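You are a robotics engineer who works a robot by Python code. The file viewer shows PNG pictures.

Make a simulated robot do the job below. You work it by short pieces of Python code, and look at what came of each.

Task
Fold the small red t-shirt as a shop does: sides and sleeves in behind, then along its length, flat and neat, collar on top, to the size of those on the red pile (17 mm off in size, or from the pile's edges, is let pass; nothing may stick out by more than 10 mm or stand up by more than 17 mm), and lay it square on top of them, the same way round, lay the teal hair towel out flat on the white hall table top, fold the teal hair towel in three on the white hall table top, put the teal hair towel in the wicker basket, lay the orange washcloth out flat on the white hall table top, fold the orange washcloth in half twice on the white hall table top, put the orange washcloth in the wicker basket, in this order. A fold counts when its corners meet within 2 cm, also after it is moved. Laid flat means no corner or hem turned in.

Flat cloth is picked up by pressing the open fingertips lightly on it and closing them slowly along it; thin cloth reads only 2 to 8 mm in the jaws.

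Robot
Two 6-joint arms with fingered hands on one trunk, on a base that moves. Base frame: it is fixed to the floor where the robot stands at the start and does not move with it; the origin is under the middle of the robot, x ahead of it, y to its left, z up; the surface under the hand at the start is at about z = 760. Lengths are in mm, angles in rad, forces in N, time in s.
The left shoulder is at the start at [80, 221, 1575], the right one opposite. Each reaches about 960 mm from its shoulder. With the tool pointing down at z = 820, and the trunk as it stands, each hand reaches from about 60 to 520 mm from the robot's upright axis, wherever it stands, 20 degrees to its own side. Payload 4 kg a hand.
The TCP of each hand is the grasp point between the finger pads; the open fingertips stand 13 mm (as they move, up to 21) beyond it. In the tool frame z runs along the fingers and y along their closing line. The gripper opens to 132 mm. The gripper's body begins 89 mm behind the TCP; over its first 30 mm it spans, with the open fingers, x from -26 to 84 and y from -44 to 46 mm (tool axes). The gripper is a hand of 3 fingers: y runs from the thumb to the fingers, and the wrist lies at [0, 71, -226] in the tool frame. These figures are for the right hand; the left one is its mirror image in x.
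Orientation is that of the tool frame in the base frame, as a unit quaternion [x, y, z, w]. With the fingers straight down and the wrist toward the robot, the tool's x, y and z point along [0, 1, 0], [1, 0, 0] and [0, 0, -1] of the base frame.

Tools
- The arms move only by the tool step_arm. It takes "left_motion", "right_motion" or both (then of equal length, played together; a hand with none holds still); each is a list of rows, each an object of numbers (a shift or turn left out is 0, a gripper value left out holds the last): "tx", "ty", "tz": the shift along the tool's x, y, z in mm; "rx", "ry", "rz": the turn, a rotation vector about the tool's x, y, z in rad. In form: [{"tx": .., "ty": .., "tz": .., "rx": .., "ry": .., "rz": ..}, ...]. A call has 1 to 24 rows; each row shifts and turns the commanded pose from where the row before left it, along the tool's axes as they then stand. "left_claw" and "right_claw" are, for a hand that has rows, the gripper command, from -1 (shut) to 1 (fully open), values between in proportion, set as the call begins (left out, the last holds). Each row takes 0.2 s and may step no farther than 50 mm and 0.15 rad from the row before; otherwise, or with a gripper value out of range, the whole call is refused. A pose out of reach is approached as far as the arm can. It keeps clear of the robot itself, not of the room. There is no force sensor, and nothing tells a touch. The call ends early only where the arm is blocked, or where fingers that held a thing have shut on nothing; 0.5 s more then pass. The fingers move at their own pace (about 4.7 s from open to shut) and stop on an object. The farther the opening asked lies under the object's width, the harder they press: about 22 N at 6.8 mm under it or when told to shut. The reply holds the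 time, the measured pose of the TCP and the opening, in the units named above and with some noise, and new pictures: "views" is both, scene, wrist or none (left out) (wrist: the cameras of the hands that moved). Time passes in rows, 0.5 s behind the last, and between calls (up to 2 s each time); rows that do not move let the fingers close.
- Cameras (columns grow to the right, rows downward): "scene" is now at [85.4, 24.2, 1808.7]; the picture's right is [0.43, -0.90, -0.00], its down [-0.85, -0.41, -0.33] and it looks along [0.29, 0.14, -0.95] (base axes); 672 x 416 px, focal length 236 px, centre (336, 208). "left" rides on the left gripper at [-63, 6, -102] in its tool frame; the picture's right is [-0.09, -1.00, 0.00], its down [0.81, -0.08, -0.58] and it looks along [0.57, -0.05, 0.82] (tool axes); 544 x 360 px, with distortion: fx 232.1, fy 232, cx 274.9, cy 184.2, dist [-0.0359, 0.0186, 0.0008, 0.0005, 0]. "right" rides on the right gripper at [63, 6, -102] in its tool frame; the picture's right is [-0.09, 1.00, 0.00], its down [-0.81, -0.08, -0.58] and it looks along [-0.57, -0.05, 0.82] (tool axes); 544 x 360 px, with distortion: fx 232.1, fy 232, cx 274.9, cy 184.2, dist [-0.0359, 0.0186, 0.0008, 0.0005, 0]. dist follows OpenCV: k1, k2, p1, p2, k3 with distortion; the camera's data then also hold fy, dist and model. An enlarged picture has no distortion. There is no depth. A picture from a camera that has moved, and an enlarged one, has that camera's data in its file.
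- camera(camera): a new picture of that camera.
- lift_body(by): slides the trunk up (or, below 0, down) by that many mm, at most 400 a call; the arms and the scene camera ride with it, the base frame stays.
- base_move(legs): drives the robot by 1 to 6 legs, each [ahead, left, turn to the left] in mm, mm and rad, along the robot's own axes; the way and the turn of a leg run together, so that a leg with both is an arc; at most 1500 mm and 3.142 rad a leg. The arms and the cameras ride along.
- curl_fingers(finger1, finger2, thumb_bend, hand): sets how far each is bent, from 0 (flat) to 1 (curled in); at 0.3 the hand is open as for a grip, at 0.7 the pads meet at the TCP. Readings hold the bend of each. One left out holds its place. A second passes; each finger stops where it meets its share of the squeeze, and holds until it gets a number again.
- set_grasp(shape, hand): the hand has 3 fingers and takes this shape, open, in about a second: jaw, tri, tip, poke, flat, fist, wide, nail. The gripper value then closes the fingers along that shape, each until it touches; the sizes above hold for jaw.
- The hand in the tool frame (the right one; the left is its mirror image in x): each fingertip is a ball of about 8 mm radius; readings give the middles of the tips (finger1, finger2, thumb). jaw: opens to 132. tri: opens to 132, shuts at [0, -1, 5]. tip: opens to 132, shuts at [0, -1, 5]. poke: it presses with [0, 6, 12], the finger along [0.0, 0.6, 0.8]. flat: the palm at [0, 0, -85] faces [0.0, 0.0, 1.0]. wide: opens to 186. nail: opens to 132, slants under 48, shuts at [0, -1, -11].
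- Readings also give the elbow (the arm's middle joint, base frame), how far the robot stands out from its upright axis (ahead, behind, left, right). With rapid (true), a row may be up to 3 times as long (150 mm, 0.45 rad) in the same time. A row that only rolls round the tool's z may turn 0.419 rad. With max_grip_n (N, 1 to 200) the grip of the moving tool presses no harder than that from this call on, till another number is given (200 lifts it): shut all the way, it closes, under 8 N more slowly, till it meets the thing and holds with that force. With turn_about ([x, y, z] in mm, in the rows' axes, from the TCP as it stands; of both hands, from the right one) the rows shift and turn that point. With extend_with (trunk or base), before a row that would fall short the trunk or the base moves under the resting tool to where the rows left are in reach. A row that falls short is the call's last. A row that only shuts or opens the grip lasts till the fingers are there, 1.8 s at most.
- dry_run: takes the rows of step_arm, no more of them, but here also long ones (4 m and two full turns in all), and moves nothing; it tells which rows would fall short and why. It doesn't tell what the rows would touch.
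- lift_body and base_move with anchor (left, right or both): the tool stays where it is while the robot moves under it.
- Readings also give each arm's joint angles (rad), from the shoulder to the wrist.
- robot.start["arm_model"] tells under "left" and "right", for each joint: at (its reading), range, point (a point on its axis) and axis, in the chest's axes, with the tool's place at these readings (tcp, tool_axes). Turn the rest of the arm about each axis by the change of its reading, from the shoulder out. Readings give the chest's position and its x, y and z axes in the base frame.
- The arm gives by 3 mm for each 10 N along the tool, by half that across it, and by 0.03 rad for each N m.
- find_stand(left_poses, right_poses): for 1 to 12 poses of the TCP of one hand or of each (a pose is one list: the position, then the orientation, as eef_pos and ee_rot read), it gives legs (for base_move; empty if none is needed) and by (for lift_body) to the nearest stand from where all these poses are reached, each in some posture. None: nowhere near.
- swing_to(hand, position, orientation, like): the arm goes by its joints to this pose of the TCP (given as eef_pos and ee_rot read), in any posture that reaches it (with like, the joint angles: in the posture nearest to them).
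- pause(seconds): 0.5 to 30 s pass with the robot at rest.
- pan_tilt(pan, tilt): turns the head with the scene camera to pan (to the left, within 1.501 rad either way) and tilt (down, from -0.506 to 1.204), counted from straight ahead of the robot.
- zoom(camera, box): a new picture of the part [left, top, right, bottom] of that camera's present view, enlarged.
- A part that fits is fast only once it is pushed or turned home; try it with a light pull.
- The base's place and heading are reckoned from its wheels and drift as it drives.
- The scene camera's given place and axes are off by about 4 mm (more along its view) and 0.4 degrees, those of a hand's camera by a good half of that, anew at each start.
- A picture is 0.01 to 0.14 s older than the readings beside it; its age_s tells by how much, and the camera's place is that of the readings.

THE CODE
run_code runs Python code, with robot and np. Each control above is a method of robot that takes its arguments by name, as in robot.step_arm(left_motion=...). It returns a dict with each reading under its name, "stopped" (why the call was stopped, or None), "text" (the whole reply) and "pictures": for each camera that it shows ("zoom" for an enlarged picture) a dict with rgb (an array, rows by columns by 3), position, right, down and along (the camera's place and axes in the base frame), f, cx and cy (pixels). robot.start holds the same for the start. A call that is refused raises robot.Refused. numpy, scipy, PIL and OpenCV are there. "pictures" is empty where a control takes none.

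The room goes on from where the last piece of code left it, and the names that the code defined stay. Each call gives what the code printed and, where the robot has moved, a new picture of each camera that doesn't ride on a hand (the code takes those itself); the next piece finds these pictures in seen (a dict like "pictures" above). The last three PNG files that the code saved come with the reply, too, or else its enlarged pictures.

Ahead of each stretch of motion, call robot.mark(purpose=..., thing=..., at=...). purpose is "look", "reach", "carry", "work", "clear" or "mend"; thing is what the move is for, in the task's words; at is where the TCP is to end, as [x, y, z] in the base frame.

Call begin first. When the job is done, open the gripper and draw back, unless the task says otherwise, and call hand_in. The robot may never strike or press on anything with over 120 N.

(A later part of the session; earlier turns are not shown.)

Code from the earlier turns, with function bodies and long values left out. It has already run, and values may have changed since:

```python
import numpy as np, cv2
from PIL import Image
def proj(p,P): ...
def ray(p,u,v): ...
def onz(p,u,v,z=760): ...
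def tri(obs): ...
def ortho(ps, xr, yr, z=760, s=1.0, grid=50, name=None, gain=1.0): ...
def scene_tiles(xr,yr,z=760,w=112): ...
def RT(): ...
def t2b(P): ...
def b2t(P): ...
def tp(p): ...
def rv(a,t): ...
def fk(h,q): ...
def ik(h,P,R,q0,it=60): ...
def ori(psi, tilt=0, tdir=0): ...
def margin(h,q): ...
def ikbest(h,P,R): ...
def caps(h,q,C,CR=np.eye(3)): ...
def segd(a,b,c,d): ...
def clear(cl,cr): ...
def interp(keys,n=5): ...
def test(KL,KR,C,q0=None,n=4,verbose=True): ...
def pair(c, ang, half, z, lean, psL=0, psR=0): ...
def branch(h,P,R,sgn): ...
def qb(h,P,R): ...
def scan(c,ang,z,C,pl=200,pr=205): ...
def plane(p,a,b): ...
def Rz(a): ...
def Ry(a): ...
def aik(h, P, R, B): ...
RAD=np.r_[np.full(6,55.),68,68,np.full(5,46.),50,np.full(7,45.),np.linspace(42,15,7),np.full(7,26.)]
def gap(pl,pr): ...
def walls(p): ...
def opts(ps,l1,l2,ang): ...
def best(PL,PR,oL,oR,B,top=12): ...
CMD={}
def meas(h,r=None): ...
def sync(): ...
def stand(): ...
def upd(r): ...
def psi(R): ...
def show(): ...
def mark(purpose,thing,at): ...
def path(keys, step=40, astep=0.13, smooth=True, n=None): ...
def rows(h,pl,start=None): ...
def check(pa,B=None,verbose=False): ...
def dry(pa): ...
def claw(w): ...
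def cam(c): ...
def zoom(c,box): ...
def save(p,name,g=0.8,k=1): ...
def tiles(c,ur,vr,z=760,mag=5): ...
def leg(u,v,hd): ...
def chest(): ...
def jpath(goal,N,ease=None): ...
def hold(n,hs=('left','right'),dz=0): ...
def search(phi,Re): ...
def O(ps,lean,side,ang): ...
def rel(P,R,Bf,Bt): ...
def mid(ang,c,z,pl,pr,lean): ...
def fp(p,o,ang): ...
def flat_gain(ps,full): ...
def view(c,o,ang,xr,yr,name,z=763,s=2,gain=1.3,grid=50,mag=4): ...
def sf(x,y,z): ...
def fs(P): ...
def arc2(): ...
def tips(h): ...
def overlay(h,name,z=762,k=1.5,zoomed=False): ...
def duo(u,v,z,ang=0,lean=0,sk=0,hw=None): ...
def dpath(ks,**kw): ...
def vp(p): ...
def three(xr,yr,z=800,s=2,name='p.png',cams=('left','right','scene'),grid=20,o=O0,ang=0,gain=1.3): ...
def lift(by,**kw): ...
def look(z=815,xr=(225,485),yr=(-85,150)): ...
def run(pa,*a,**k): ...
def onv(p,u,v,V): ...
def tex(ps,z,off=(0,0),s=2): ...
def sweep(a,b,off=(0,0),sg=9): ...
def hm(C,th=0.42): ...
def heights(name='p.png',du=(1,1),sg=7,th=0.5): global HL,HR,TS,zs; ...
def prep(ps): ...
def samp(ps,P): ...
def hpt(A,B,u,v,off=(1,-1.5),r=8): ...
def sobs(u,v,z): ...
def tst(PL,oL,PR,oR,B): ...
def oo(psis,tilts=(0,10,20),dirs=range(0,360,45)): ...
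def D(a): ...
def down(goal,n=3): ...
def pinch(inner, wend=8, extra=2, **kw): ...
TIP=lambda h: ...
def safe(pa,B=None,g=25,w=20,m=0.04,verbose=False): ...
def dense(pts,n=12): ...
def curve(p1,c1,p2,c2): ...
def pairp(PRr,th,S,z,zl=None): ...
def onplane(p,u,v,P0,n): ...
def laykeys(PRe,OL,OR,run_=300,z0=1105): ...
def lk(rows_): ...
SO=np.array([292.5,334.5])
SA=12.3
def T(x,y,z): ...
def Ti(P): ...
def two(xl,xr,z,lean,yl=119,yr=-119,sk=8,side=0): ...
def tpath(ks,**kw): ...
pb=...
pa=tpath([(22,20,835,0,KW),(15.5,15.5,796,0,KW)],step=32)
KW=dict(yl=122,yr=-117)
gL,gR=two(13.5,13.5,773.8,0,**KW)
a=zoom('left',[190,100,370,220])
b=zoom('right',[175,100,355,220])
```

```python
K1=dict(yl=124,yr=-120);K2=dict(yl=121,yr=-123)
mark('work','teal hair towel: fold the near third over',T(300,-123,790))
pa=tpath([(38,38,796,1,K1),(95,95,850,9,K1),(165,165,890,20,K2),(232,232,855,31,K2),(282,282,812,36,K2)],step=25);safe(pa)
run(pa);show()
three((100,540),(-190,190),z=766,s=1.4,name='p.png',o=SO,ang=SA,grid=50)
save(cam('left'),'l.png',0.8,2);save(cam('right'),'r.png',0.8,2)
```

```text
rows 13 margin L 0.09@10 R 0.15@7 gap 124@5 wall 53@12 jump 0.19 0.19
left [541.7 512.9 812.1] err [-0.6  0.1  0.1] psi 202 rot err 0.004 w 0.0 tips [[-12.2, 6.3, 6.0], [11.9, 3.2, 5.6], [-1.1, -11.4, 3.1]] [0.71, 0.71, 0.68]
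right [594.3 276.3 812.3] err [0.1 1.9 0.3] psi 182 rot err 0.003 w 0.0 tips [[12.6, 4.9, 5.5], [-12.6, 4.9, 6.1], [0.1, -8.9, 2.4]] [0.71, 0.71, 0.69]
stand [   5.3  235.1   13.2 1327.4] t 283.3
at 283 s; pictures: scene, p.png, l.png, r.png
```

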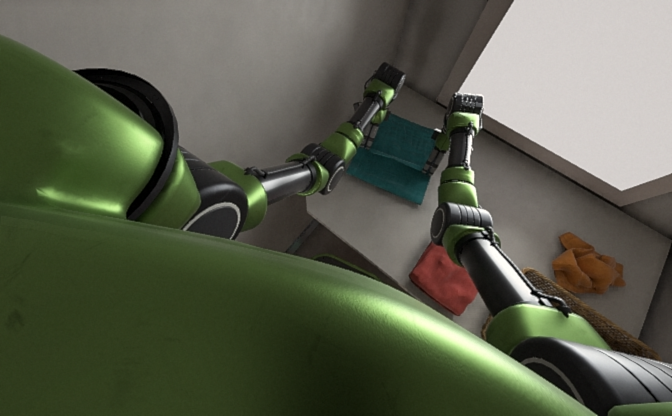

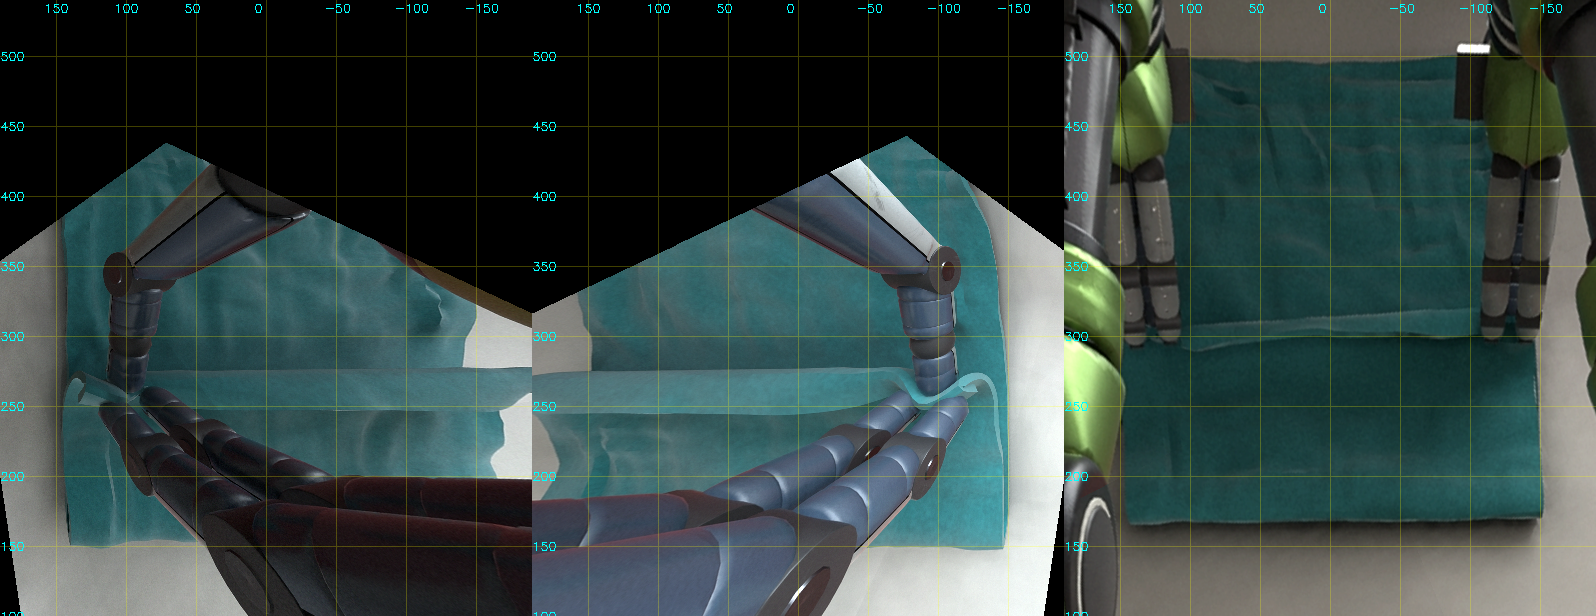

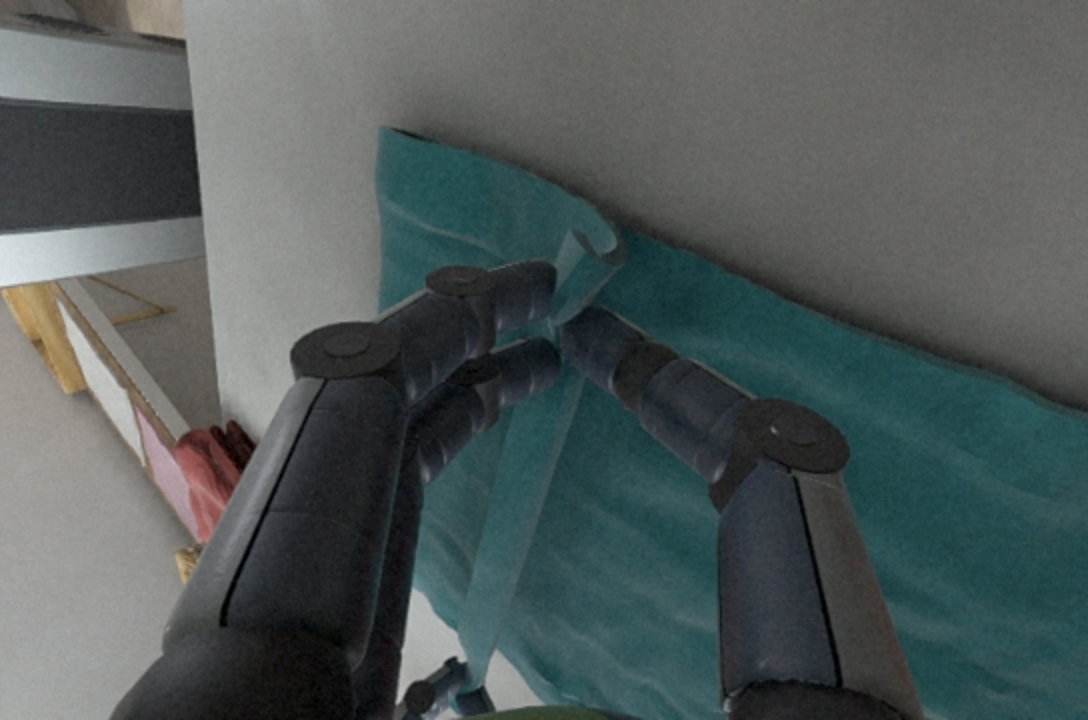

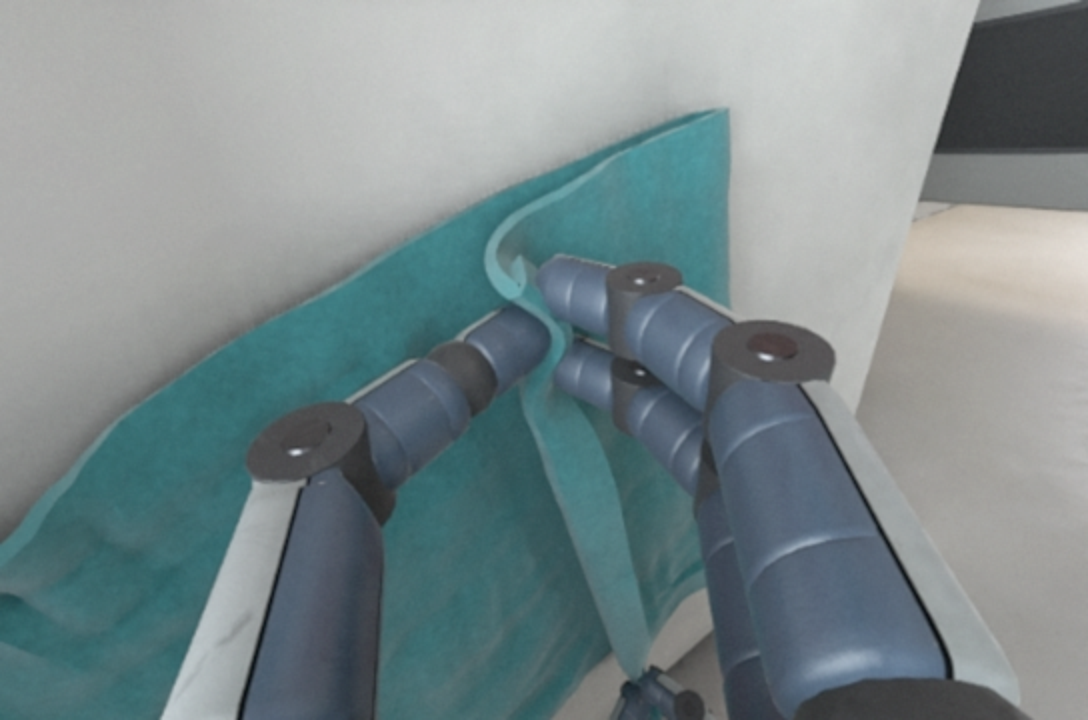

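```python
K2=dict(yl=121,yr=-125)
pa=tpath([(293,293,797,36,K2),(298,298,790,36,K2)],step=14);safe(pa);run(pa)
mark('clear','teal hair towel',T(305,-125,800))
pa=tpath([(303,303,800,36,K2)],n=6);run(pa,L=32,R=32);show()
three((100,540),(-190,190),z=769,s=1.4,name='p.png',o=SO,ang=SA,grid=50)
save(cam('left'),'l.png',0.7,2);save(cam('right'),'r.png',0.8,2)
```

```text
rows 2 margin L 0.09@0 R 0.20@1 gap 126@0 wall 50@1 jump 0.10 0.10
left [562.5 517.3 800.4] err [-0.2  0.   0.4] psi 202 rot err 0.002 w 33.3 tips [[-11.7, 23.5, 5.4], [12.7, 24.3, 5.0], [0.6, -26.1, 3.3]] [0.6, 0.6, 0.6]
right [615.4 278.4 800. ] err [0.2 1.4 0. ] psi 182 rot err 0.006 w 33.6 tips [[12.0, 23.5, 4.8], [-11.5, 23.9, 5.1], [0.9, -25.1, 3.9]] [0.61, 0.61, 0.6]
stand [   5.3  235.1   13.2 1327.4] t 286.7
at 287 s; pictures: scene, p.png, l.png, r.png
```

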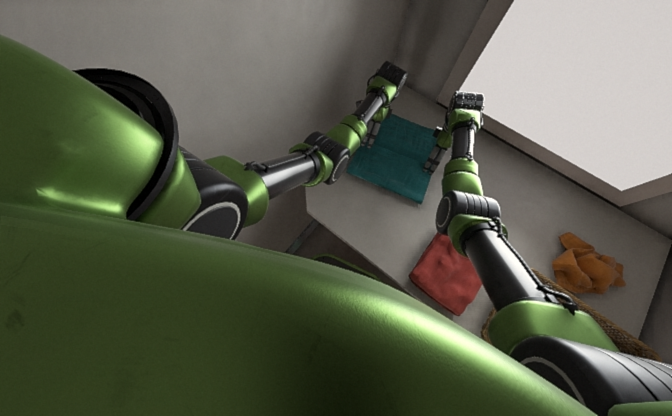

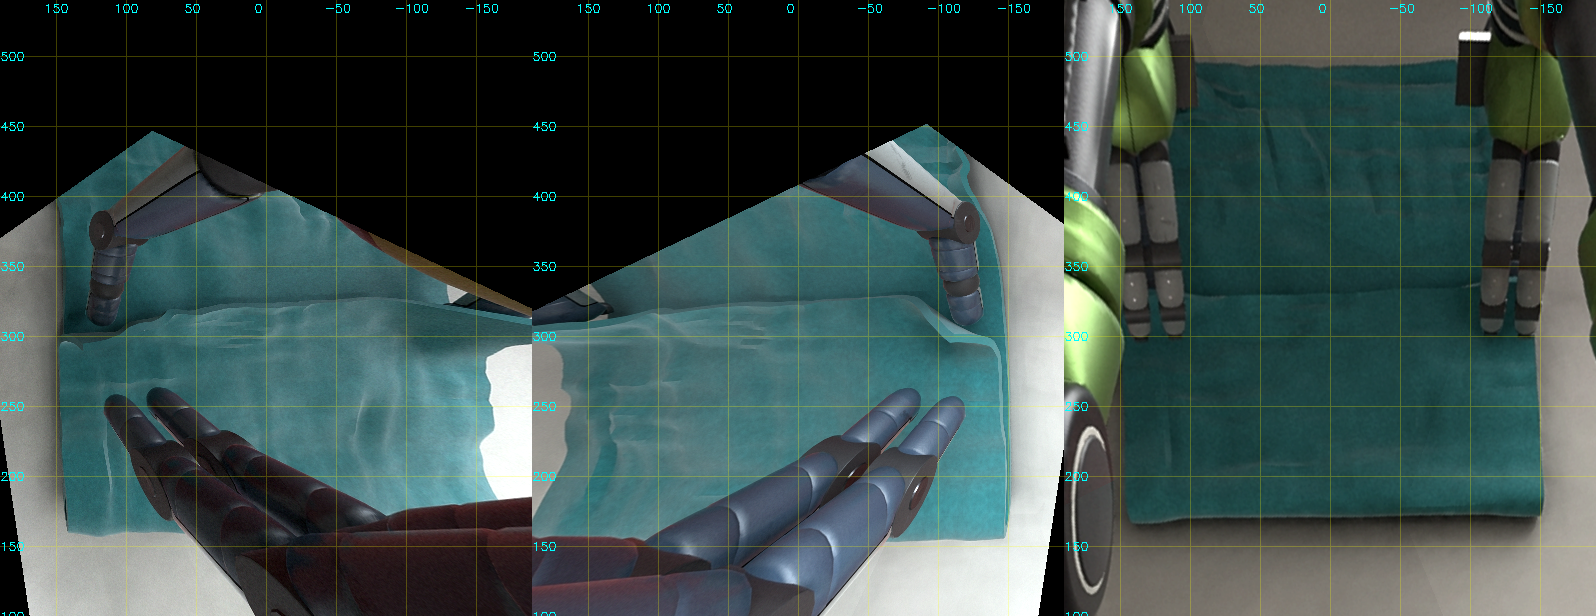

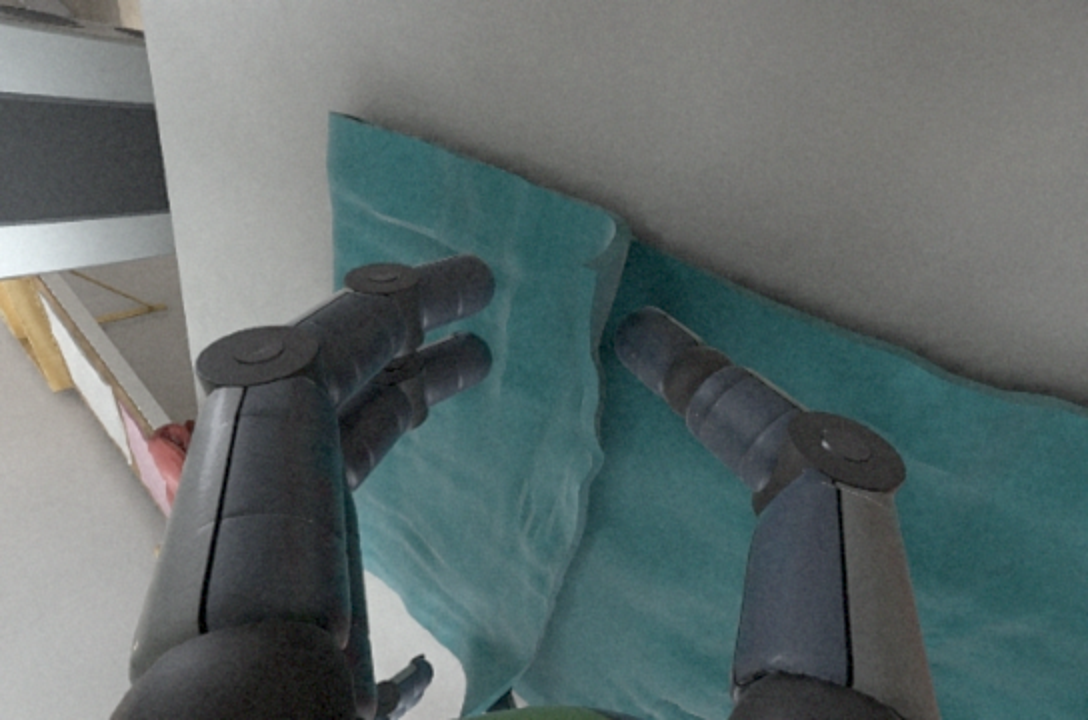

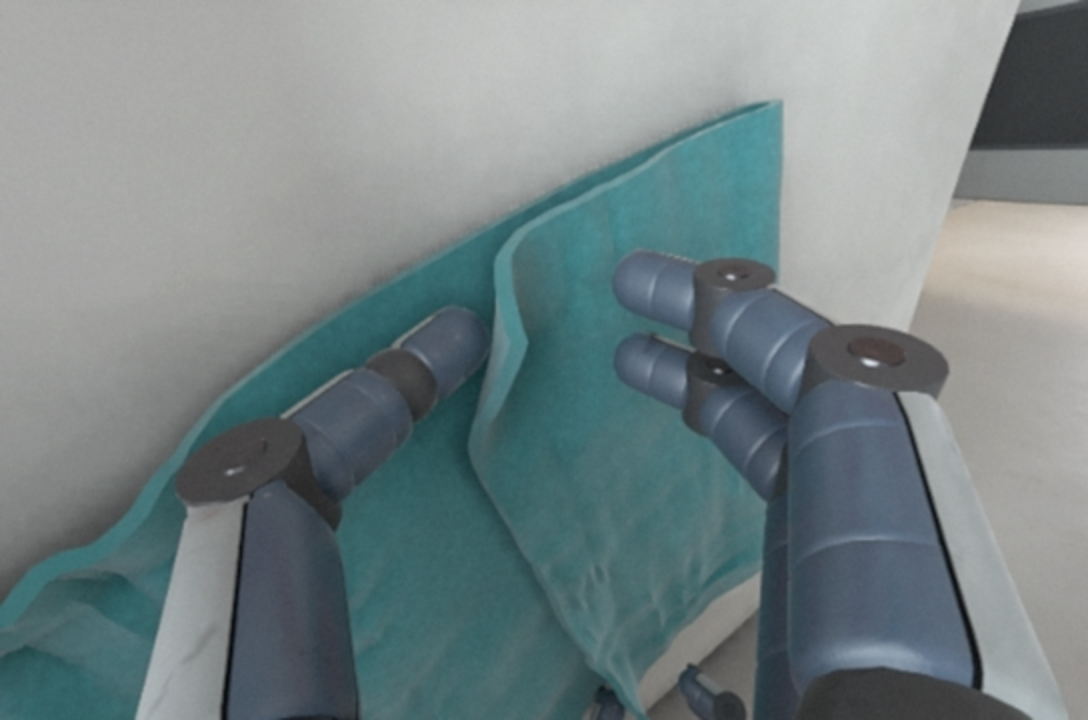

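```python
mark('work','teal hair towel: smooth the folded corners',T(365,-126,787))
K2=dict(yl=123,yr=-127)
pa=tpath([(316,316,792,18,K2),(342,342,786,6,K2),(366,366,787,0,K2),(400,400,825,-4,dict(yl=123,yr=-115))],step=18,astep=0.11);safe(pa);run(pa);show()
three((100,540),(-190,190),z=769,s=1.4,name='p.png',o=SO,ang=SA,grid=50)
save(cam('left'),'l.png',0.7,2);save(cam('right'),'r.png',0.8,2)
```

```text
rows 10 margin L 0.10@0 R 0.22@0 gap 118@9 wall 41@9 jump 0.11 0.11
left [657.  539.9 825.2] err [-0.2  0.   0.2] psi 200 rot err 0.001 w 33.0 tips [[-11.7, 23.5, 5.4], [12.7, 24.3, 5.0], [0.6, -26.1, 3.3]] [0.6, 0.6, 0.6]
right [707.2 308.4 824.6] err [-0.6  1.1 -0.4] psi 184 rot err 0.003 w 33.6 tips [[12.0, 23.5, 4.8], [-11.5, 23.9, 5.1], [0.9, -25.1, 3.9]] [0.61, 0.61, 0.6]
stand [   5.3  235.1   13.2 1327.4] t 289.3
at 289 s; pictures: scene, p.png, l.png, r.png
```

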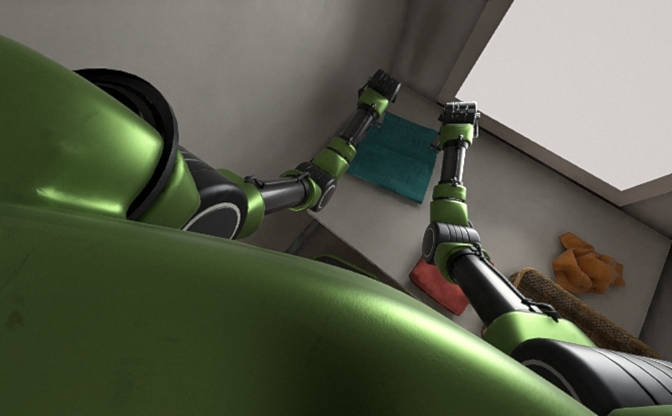

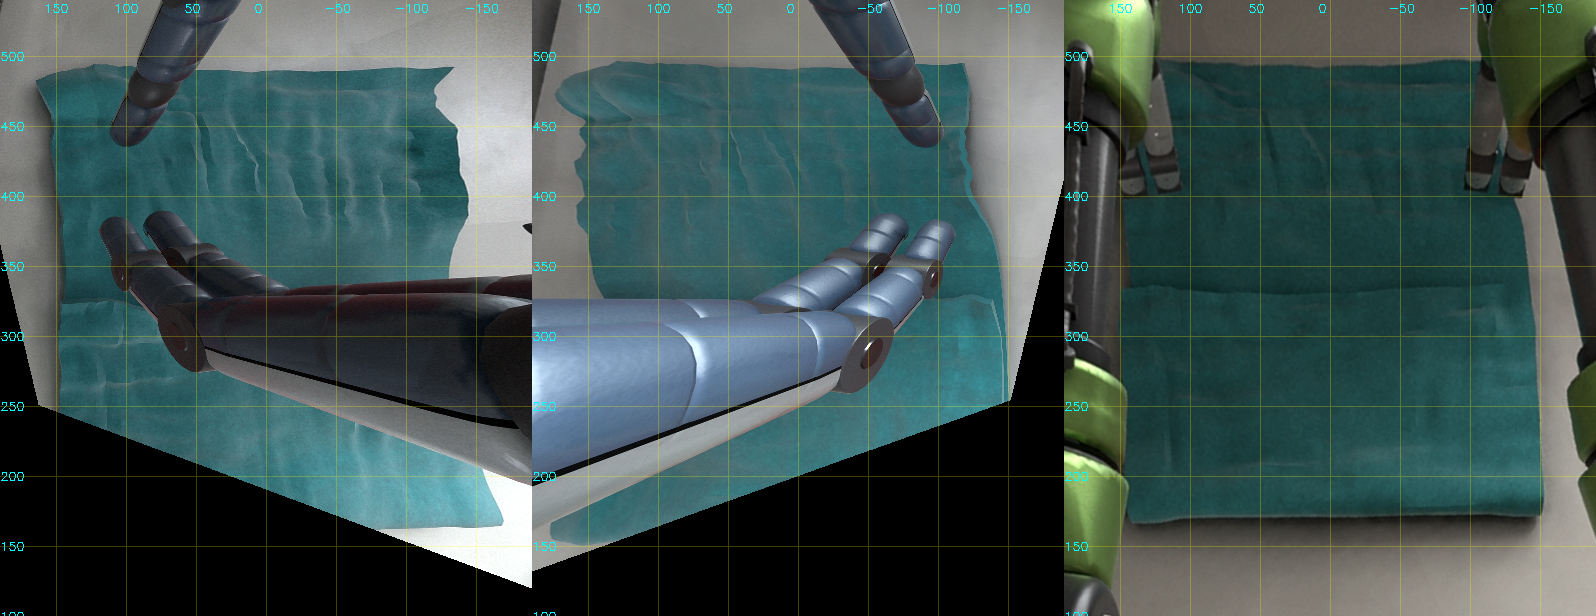

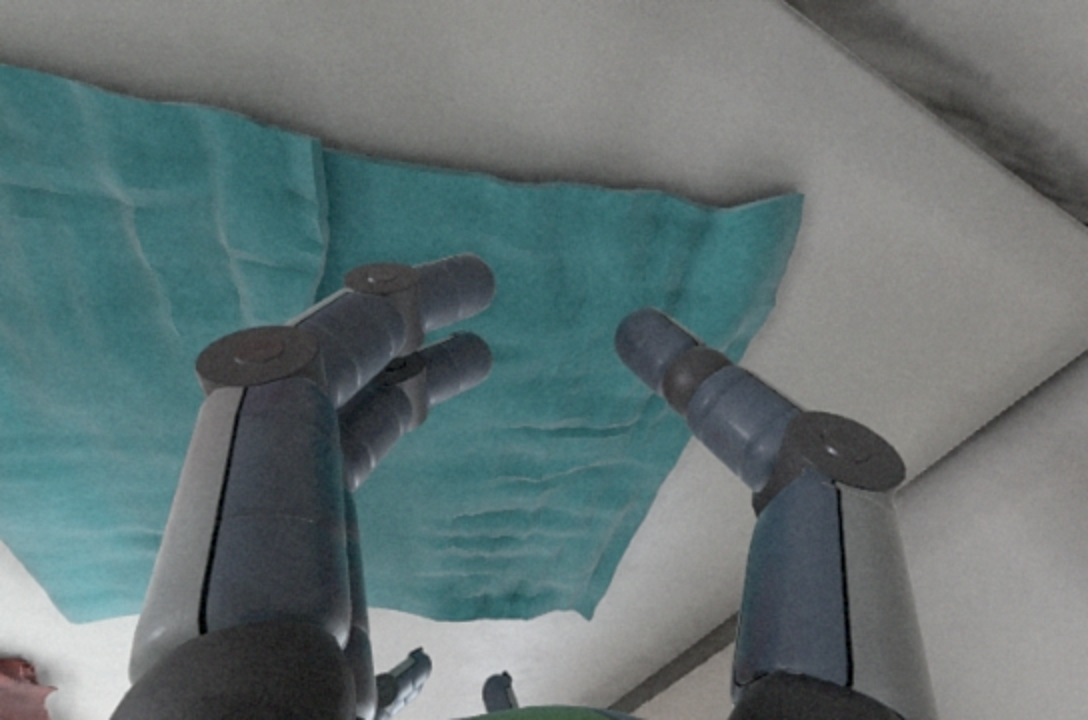

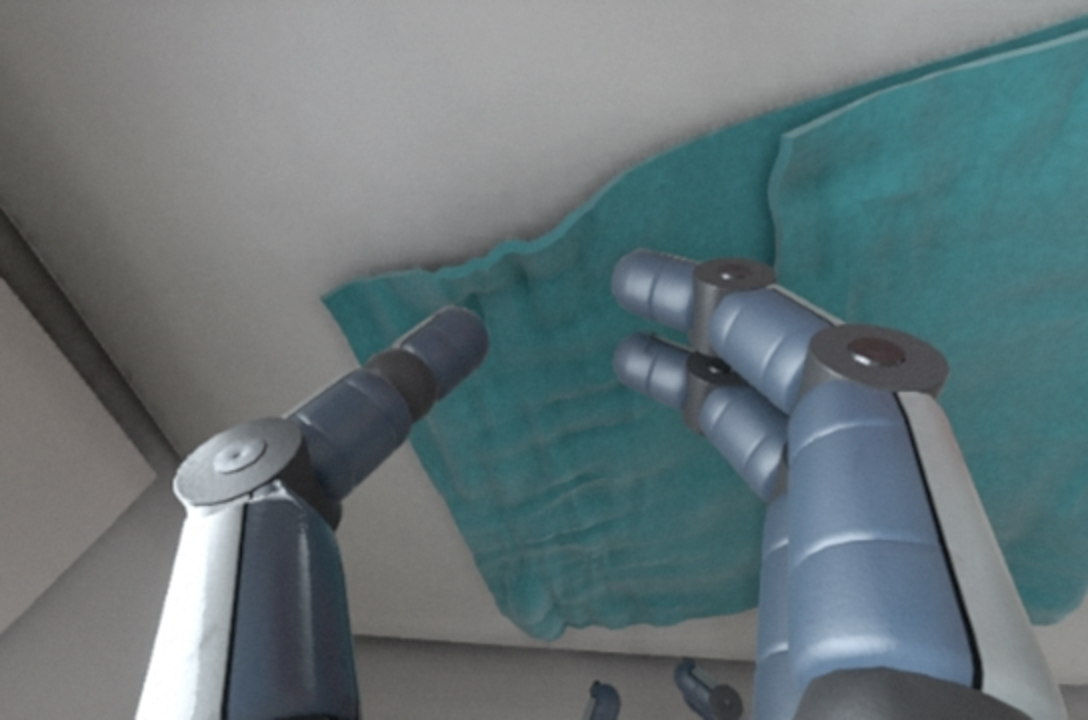

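```python
for cz in(1270,1240):
  for yl,sk,sd in((135,8,0),(132,12,0),(132,12,-5),(135,12,-8),(135,14,-4)):
    a=(T(479,yl,774),O(180+SA+sk,-2,sd,SA));b=(T(481,-97,774),O(180+SA-6,-2,0,SA))
    print(cz,yl,sk,sd,np.round(a[1][:,2],2),tst(*a,*b,(*stand()[:3],cz)))
print(RAD)
three((440,530),(-150,190),z=765,s=2.3,name='p.png',cams=('left','right'),o=SO,ang=SA,grid=20)
pl=cam('left')
# left wall check: foot of the wall cannot be seen; use the room corner line seen from the left camera and scene camera
save(zoom('left',[400,0,544,180]),'l.png',0.7,1)
```

```text
1270 135 8 0 [ 0.  0. -1.] L [-0.11, 0.75, 0.84, -0.2, -0.88, -2.83] 0.17 R [-0.25, 0.82, 0.71, -0.32, -0.86, -2.65] 0.11 gap 115 wall 12
1270 132 12 0 [ 0.  0. -1.] L [-0.12, 0.76, 0.82, -0.26, -0.89, -2.73] 0.18 R [-0.25, 0.82, 0.71, -0.32, -0.86, -2.65] 0.11 gap 107 wall 17
1270 132 12 -5 [ 0.   0.1 -1. ] L [-0.15, 0.77, 0.79, -0.38, -0.9, -2.69] 0.16 R [-0.25, 0.82, 0.71, -0.32, -0.86, -2.65] 0.11 gap 88 wall 26
1270 135 12 -8 [ 0.   0.1 -1. ] L [-0.17, 0.78, 0.77, -0.44, -0.9, -2.67] 0.15 R [-0.25, 0.82, 0.71, -0.32, -0.86, -2.65] 0.11 gap 79 wall 29
1270 135 14 -4 [ 0.   0.1 -1. ] L [-0.15, 0.77, 0.8, -0.38, -0.9, -2.66] 0.16 R [-0.25, 0.82, 0.71, -0.32, -0.86, -2.65] 0.11 gap 92 wall 22
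1240 135 8 0 [ 0.  0. -1.] L [-0.11, 0.75, 0.93, -0.19, -0.97, -2.86] 0.15 R [-0.25, 0.81, 0.83, -0.29, -0.95, -2.69] 0.18 gap 115 wall 12
1240 132 12 0 [ 0.  0. -1.] L [-0.12, 0.76, 0.92, -0.25, -0.98, -2.76] 0.24 R [-0.25, 0.81, 0.83, -0.29, -0.95, -2.69] 0.18 gap 107 wall 17
1240 132 12 -5 [ 0.   0.1 -1. ] L [-0.15, 0.77, 0.9, -0.35, -0.99, -2.73] 0.24 R [-0.25, 0.81, 0.83, -0.29, -0.95, -2.69] 0.18 gap 88 wall 26
1240 135 12 -8 [ 0.   0.1 -1. ] L [-0.17, 0.77, 0.88, -0.41, -0.99, -2.72] 0.22 R [-0.25, 0.81, 0.83, -0.29, -0.95, -2.69] 0.18 gap 79 wall 29
1240 135 14 -4 [ 0.   0.1 -1. ] L [-0.15, 0.77, 0.9, -0.35, -0.99, -2.7] 0.24 R [-0.25, 0.81, 0.83, -0.29, -0.95, -2.69] 0.18 gap 92 wall 22
[55.  55.  55.  55.  55.  55.  68.  68.  46.  46.  46.  46.  46.  50.  45.  45.  45.  45.  45.  45.  45.  42.  37.5 33.  28.5 24.  19.5 15.  26.  26.  26.
 26.  26.  26.  26. ]
at 289 s; pictures: p.png, l.png
```

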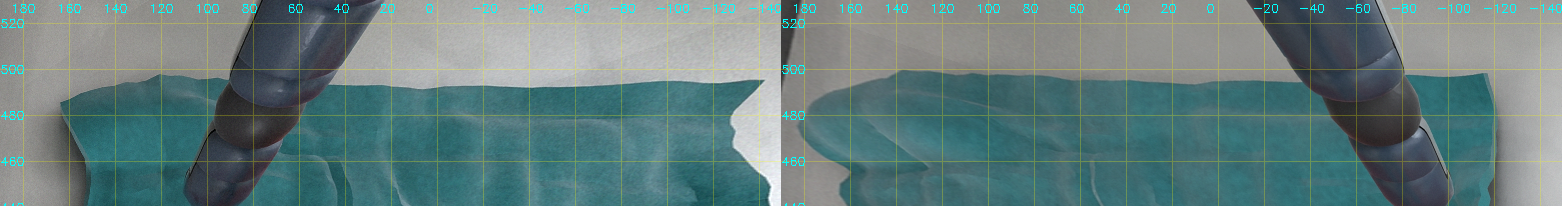

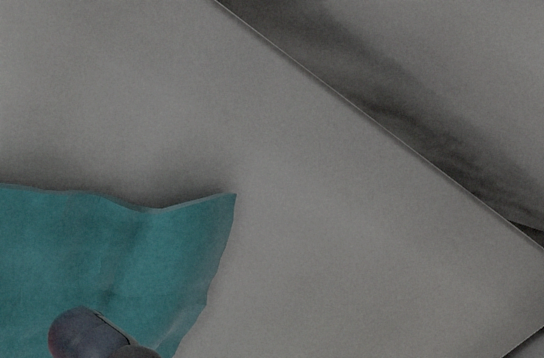

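```python
def two(xl,xr,z,lean,yl=119,yr=-119,sk=8,skr=None,sl=0,sr=0):
    return (T(xl,yl,z),O(180+SA+sk,lean,sl,SA)),(T(xr,yr,z),O(180+SA-(sk if skr is None else skr),lean,sr,SA))
mark('reach','teal hair towel: far corners',T(484,-96,774))
lift(-72,anchor='both')
KF=dict(yl=132,yr=-96,sk=12,skr=6,sl=-5)
pa=tpath([(465,468,818,0,KF),(481,485,796,1.5,KF)],step=30);safe(pa)
run(pa,L=36,R=36);show()
for h in('left','right'):print(h,np.round([Ti(p) for p in tips(h)],1).tolist())
three((420,540),(-150,190),z=765,s=2.3,name='p.png',cams=('left','right'),o=SO,ang=SA,grid=20)
```

```text
rows 4 margin L 0.15@0 R 0.10@3 gap 86@3 wall 24@3 jump 0.20 0.23
left [734.3 565.8 797.1] err [-0.1 -0.2  1.1] psi 204 rot err 0.002 w 36.1 tips [[-11.6, 25.9, 5.0], [11.6, 26.1, 5.0], [0.6, -26.8, 4.2]] [0.59, 0.59, 0.59]
right [786.8 345.8 796.9] err [0.  1.8 0.9] psi 186 rot err 0.003 w 37.0 tips [[12.3, 26.2, 4.5], [-11.5, 25.7, 5.1], [-0.2, -27.3, 4.5]] [0.59, 0.6, 0.59]
stand [   5.3  235.1   13.2 1255.3] t 292.7
left [[453.0, 138.1, 793.3], [457.7, 115.5, 791.2], [507.1, 137.2, 792.7]]
right [[458.0, -103.8, 793.1], [460.9, -80.2, 792.4], [512.4, -96.9, 791.7]]
at 293 s; pictures: scene, p.png
```

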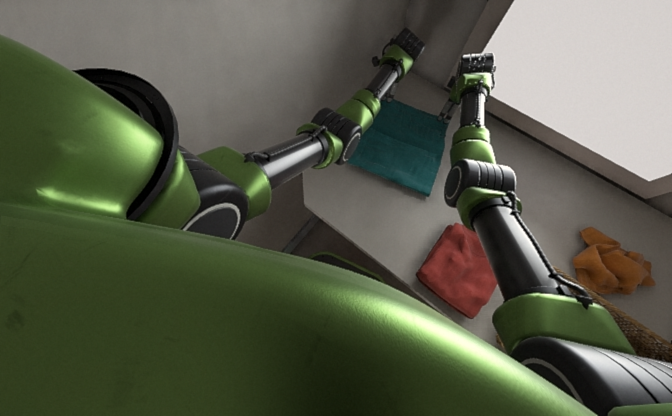

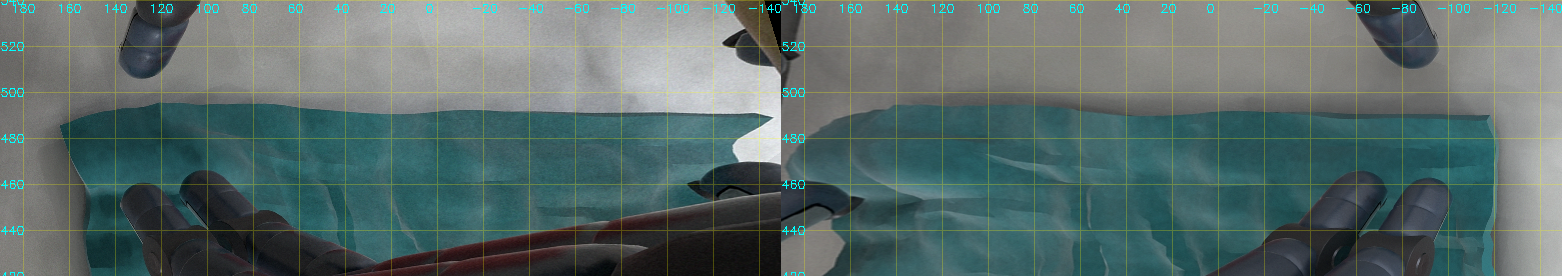

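```python
KF=dict(yl=133,yr=-97.5,sk=12,skr=6,sl=-4)
gL,gR=two(479.5,478.5,773.4,1.5,**KF)
down({'left':gL,'right':gR},2)
pinch({'left':1,'right':1},wend=4);show()
a=zoom('left',[190,100,370,220]);b=zoom('right',[175,100,355,220])
Image.fromarray(np.concatenate([a['rgb'],b['rgb']],1)).save('p.png')
print(Ti(CMD['left'][0]),Ti(CMD['right'][0]))
```

```text
left [718.2 559.2 777.1] err [-0.  -0.8  3.7] psi 204 rot err 0.004 w 0.0 tips [[-11.9, 6.2, 6.0], [12.6, 8.3, 4.8], [-0.3, -10.9, 5.1]] [0.7, 0.7, 0.7]
right [765.3 340.8 776.8] err [0.1 1.3 3.4] psi 186 rot err 0.004 w 0.0 tips [[12.3, 6.4, 5.2], [-12.2, 5.3, 5.0], [0.1, -9.5, 3.5]] [0.71, 0.71, 0.7]
stand [   5.2  235.1   13.2 1255.4] t 296.0
[464.  129.7 773.4] [462.9 -95.9 773.4]
at 296 s; pictures: scene, p.png
```

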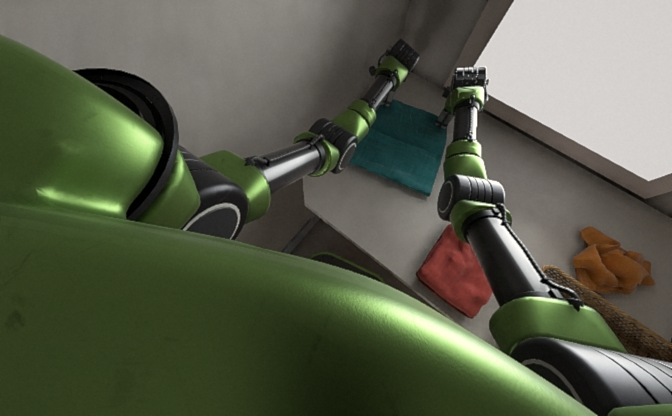

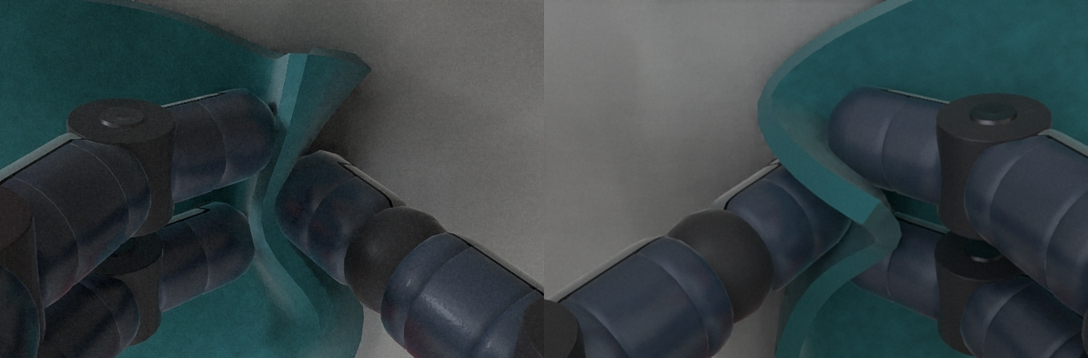

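```python
BOX=[((218,920),(-510,634),760),((240,470),(-62,128),825),((240,500),(-510,-120),852)]
def low(pa,B=None,boxes=None):
    B=B or stand();o=[]
    for h,pl in pa.items():
        p=aik(h,np.array([a for a,b in pl]),np.array([b for a,b in pl]),B)[2];k=np.ones(35,bool);k[23:28]=False
        for (u0,u1),(v0,v1),z in boxes or BOX:
            d=np.stack([np.maximum(np.maximum(u0-p[...,0],p[...,0]-u1),0),np.maximum(np.maximum(v0-p[...,1],p[...,1]-v1),0),np.maximum(p[...,2]-z,0)],-1)
            o.append(round((np.linalg.norm(d,axis=-1)-RAD)[:,k].min()))
    print('clear of table, pile, basket',o);return min(o)
Ka=dict(yl=128,yr=-97,sk=12,skr=6,sl=-4);Kb=dict(yl=120,yr=-108,sk=11,skr=7,sl=-2);Kc=dict(yl=112,yr=-118,sk=10,skr=7)
mark('work','teal hair towel: fold the far third over',T(198,-118,797))
pa=tpath([(456,455,797,0,Ka),(400,399,852,-10,Ka),(332,332,893,-22,Kb),(265,265,860,-35,Kc),(215,215,820,-43,Kc)],step=25);safe(pa)
assert low(pa)>20
run(pa);show()
three((100,400),(-190,190),z=771,s=1.4,name='p.png',o=SO,ang=SA,grid=50)
save(cam('left'),'l.png',0.7,2);save(cam('right'),'r.png',0.8,2)
```

```text
rows 13 margin L 0.20@4 R 0.27@3 gap 87@0 wall 32@0 jump 0.21 0.20
clear of table, pile, basket [83, 276, 511, 60, 4, 123]
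Traceback (most recent call last):
  File "code141", line 13, in <module>
    assert low(pa)>20
           ^^^^^^^^^^
AssertionError
at 296 s; pictures: none, as the robot has not moved
```

```python
p=aik('right',pa['right'][-1][0],pa['right'][-1][1][None],stand())[2][0];print(np.round(p[[0,6,10,13,20,27,34]]).tolist())
ends=[(332,332,893,-22,Kb),(265,265,860,-35,Kc),(215,215,820,-43,Kc),(198,198,795,-45,Kc),(190,190,803,-45,Kc)]
for cz in(1255,1330,1400,1450):
    B=(*stand()[:3],cz);pb={h:[two(*k[:4],**k[4])[i] for k in ends] for i,h in enumerate(('left','right'))}
    print(cz,end=' ');check(pb,B);low(pb,B)
```

```text
[[134.0, 38.0, 1256.0], [85.0, -11.0, 885.0], [205.0, 109.0, 911.0], [325.0, 230.0, 937.0], [444.0, 247.0, 911.0], [528.0, 265.0, 820.0], [461.0, 190.0, 888.0]]
1255 rows 5 margin L 0.22@0 R 0.31@0 gap 100@0 wall 70@0 jump 0.43 0.43
clear of table, pile, basket [56, 262, 501, 56, 10, 124]
1330 rows 5 margin L 0.30@0 R 0.41@0 gap 100@0 wall 70@0 jump 0.63 0.54
clear of table, pile, basket [56, 262, 501, 56, 42, 147]
1400 rows 5 margin L 0.41@0 R 0.53@0 gap 100@0 wall 70@0 jump 0.80 0.60
clear of table, pile, basket [56, 262, 501, 56, 42, 188]
1450 rows 5 margin L 0.51@0 R 0.65@0 gap 100@0 wall 70@0 jump 0.83 0.61
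clear of table, pile, basket [56, 262, 501, 56, 42, 222]
at 296 s; pictures: none, as the robot has not moved
```

```python
pa=tpath([(456,455,797,0,Ka),(400,399,852,-10,Ka),(332,332,893,-22,Kb)],step=25);safe(pa);assert low(pa)>20
run(pa)
lift(145,anchor='both')
pa=tpath([(265,265,860,-35,Kc),(217,217,822,-43,Kc)],step=25);safe(pa);assert low(pa)>20
run(pa);show()
three((100,400),(-190,190),z=771,s=1.4,name='p.png',o=SO,ang=SA,grid=50)
save(cam('left'),'l.png',0.7,2);save(cam('right'),'r.png',0.8,2)
```

```text
rows 8 margin L 0.20@4 R 0.27@3 gap 87@0 wall 32@0 jump 0.17 0.17
clear of table, pile, basket [81, 290, 529, 75, 10, 169]
Traceback (most recent call last):
  File "code143", line 1, in <module>
    pa=tpath([(456,455,797,0,Ka),(400,399,852,-10,Ka),(332,332,893,-22,Kb)],step=25);safe(pa);assert low(pa)>20
                                                                                                     ^^^^^^^^^^
AssertionError
at 296 s; pictures: none, as the robot has not moved
```

```python
pa=tpath([(456,455,797,0,Ka),(405,404,847,-12,Ka)],step=25);safe(pa);assert low(pa)>20
old=dict(CMD)
for h in CMD:CMD[h]=pa[h][-1]
B=(*stand()[:3],1365)
pb=tpath([(332,332,893,-23,Kb),(265,265,860,-35,Kc),(217,217,822,-43,Kc)],step=25);print(tst(*CMD['left'],*CMD['right'],B));CMD.update(old)
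safe(pb,B);assert low(pb,B)>20
run(pa);lift(110,anchor='both');run(pb);show()
three((100,400),(-190,190),z=771,s=1.4,name='p.png',o=SO,ang=SA,grid=50)
save(cam('left'),'l.png',0.7,2);save(cam('right'),'r.png',0.8,2)
```

```text
rows 4 margin L 0.21@3 R 0.28@1 gap 87@0 wall 32@0 jump 0.19 0.20
clear of table, pile, basket [82, 299, 535, 82, 49, 210]
L [-0.18, 0.39, 1.34, -0.4, -0.89, -2.67] 0.34 R [-0.3, 0.42, 1.3, -0.41, -0.89, -2.59] 0.41 gap 89 wall 47
rows 9 margin L 0.32@0 R 0.41@0 gap 92@0 wall 54@0 jump 0.33 0.25
clear of table, pile, basket [85, 277, 511, 85, 64, 166]
left [480.8 490.2 822.4] err [0.1 0.  0.4] psi 206 rot err 0.004 w 0.0 tips [[-11.7, 4.9, 4.4], [12.6, 8.3, 4.8], [-0.3, -10.9, 5.1]] [0.71, 0.7, 0.7]
right [529.2 266.6 822.1] err [-0.5  1.1  0.1] psi 183 rot err 0.007 w 0.0 tips [[12.2, 5.5, 5.0], [-12.1, 3.5, 3.7], [-0.1, -7.8, 3.4]] [0.71, 0.72, 0.71]
stand [   5.3  235.1   13.2 1364.1] t 302.3
at 302 s; pictures: scene, p.png, l.png, r.png
```

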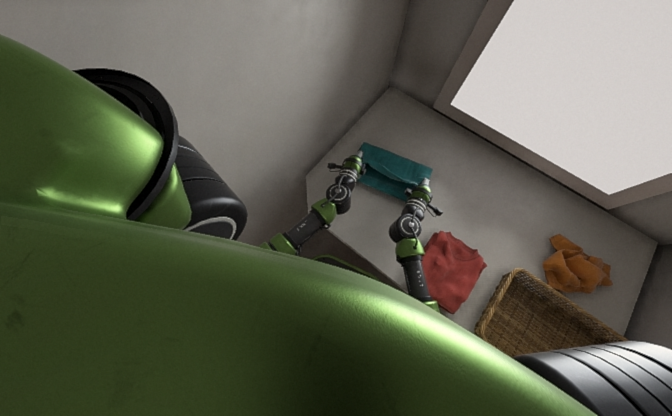

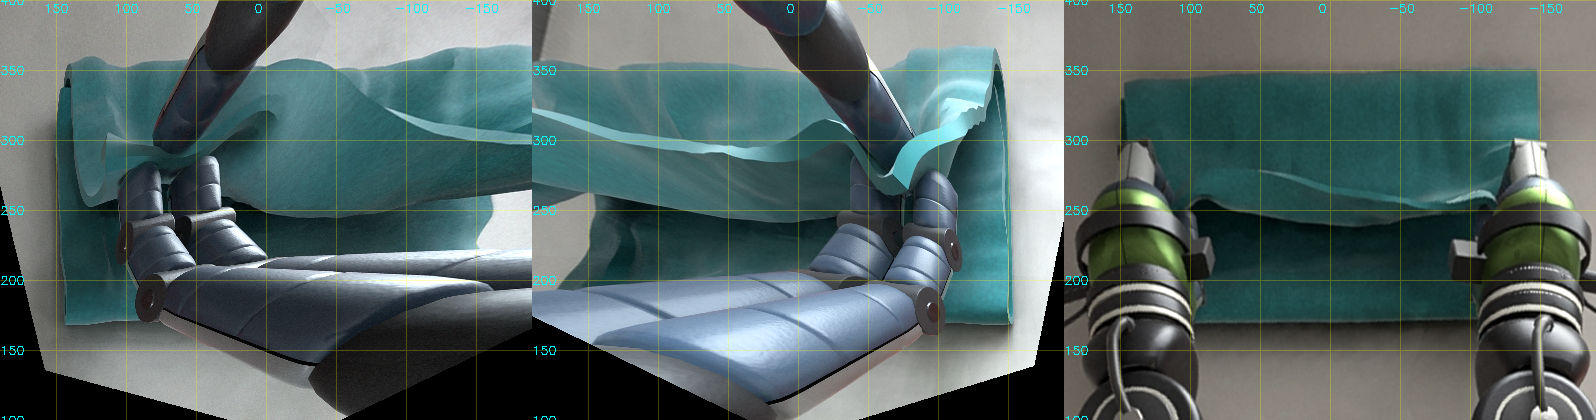

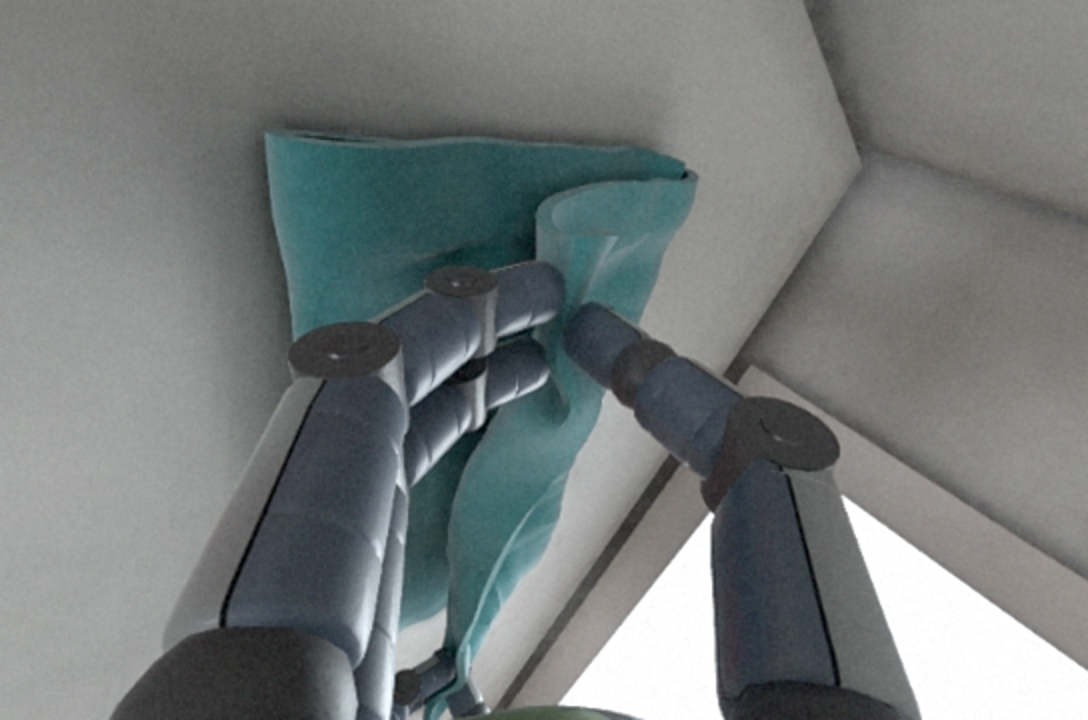

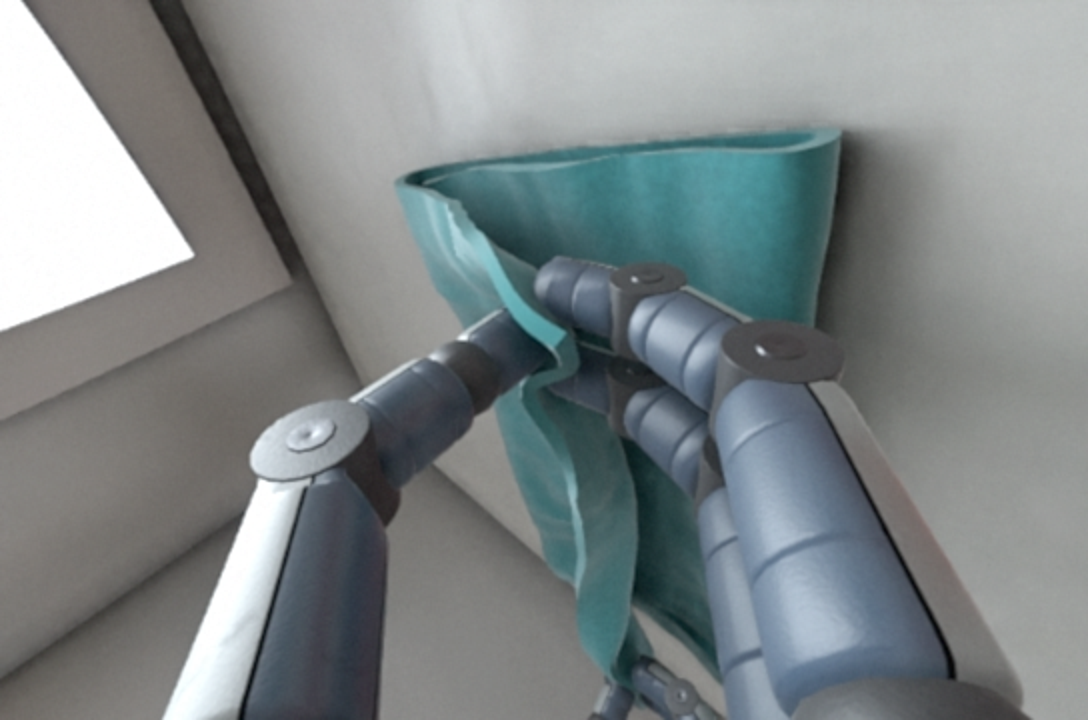

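```python
Kc=dict(yl=117,yr=-122,sk=9,skr=7)
pa=tpath([(204,204,806,-45,Kc),(197,197,796,-45,Kc)],step=13);safe(pa);assert low(pa)>20;run(pa)
three((100,400),(-190,190),z=774,s=1.4,name='t.png',o=SO,ang=SA,grid=50)
a=cam('left');b=cam('right');Image.fromarray(np.concatenate([a['rgb'],b['rgb']],1)).resize((1632,540)).save('p.png')
```

```text
rows 3 margin L 0.74@0 R 0.78@0 gap 116@0 wall 103@1 jump 0.13 0.09
clear of table, pile, basket [57, 268, 508, 57, 39, 169]
at 304 s; pictures: scene, t.png, p.png
```

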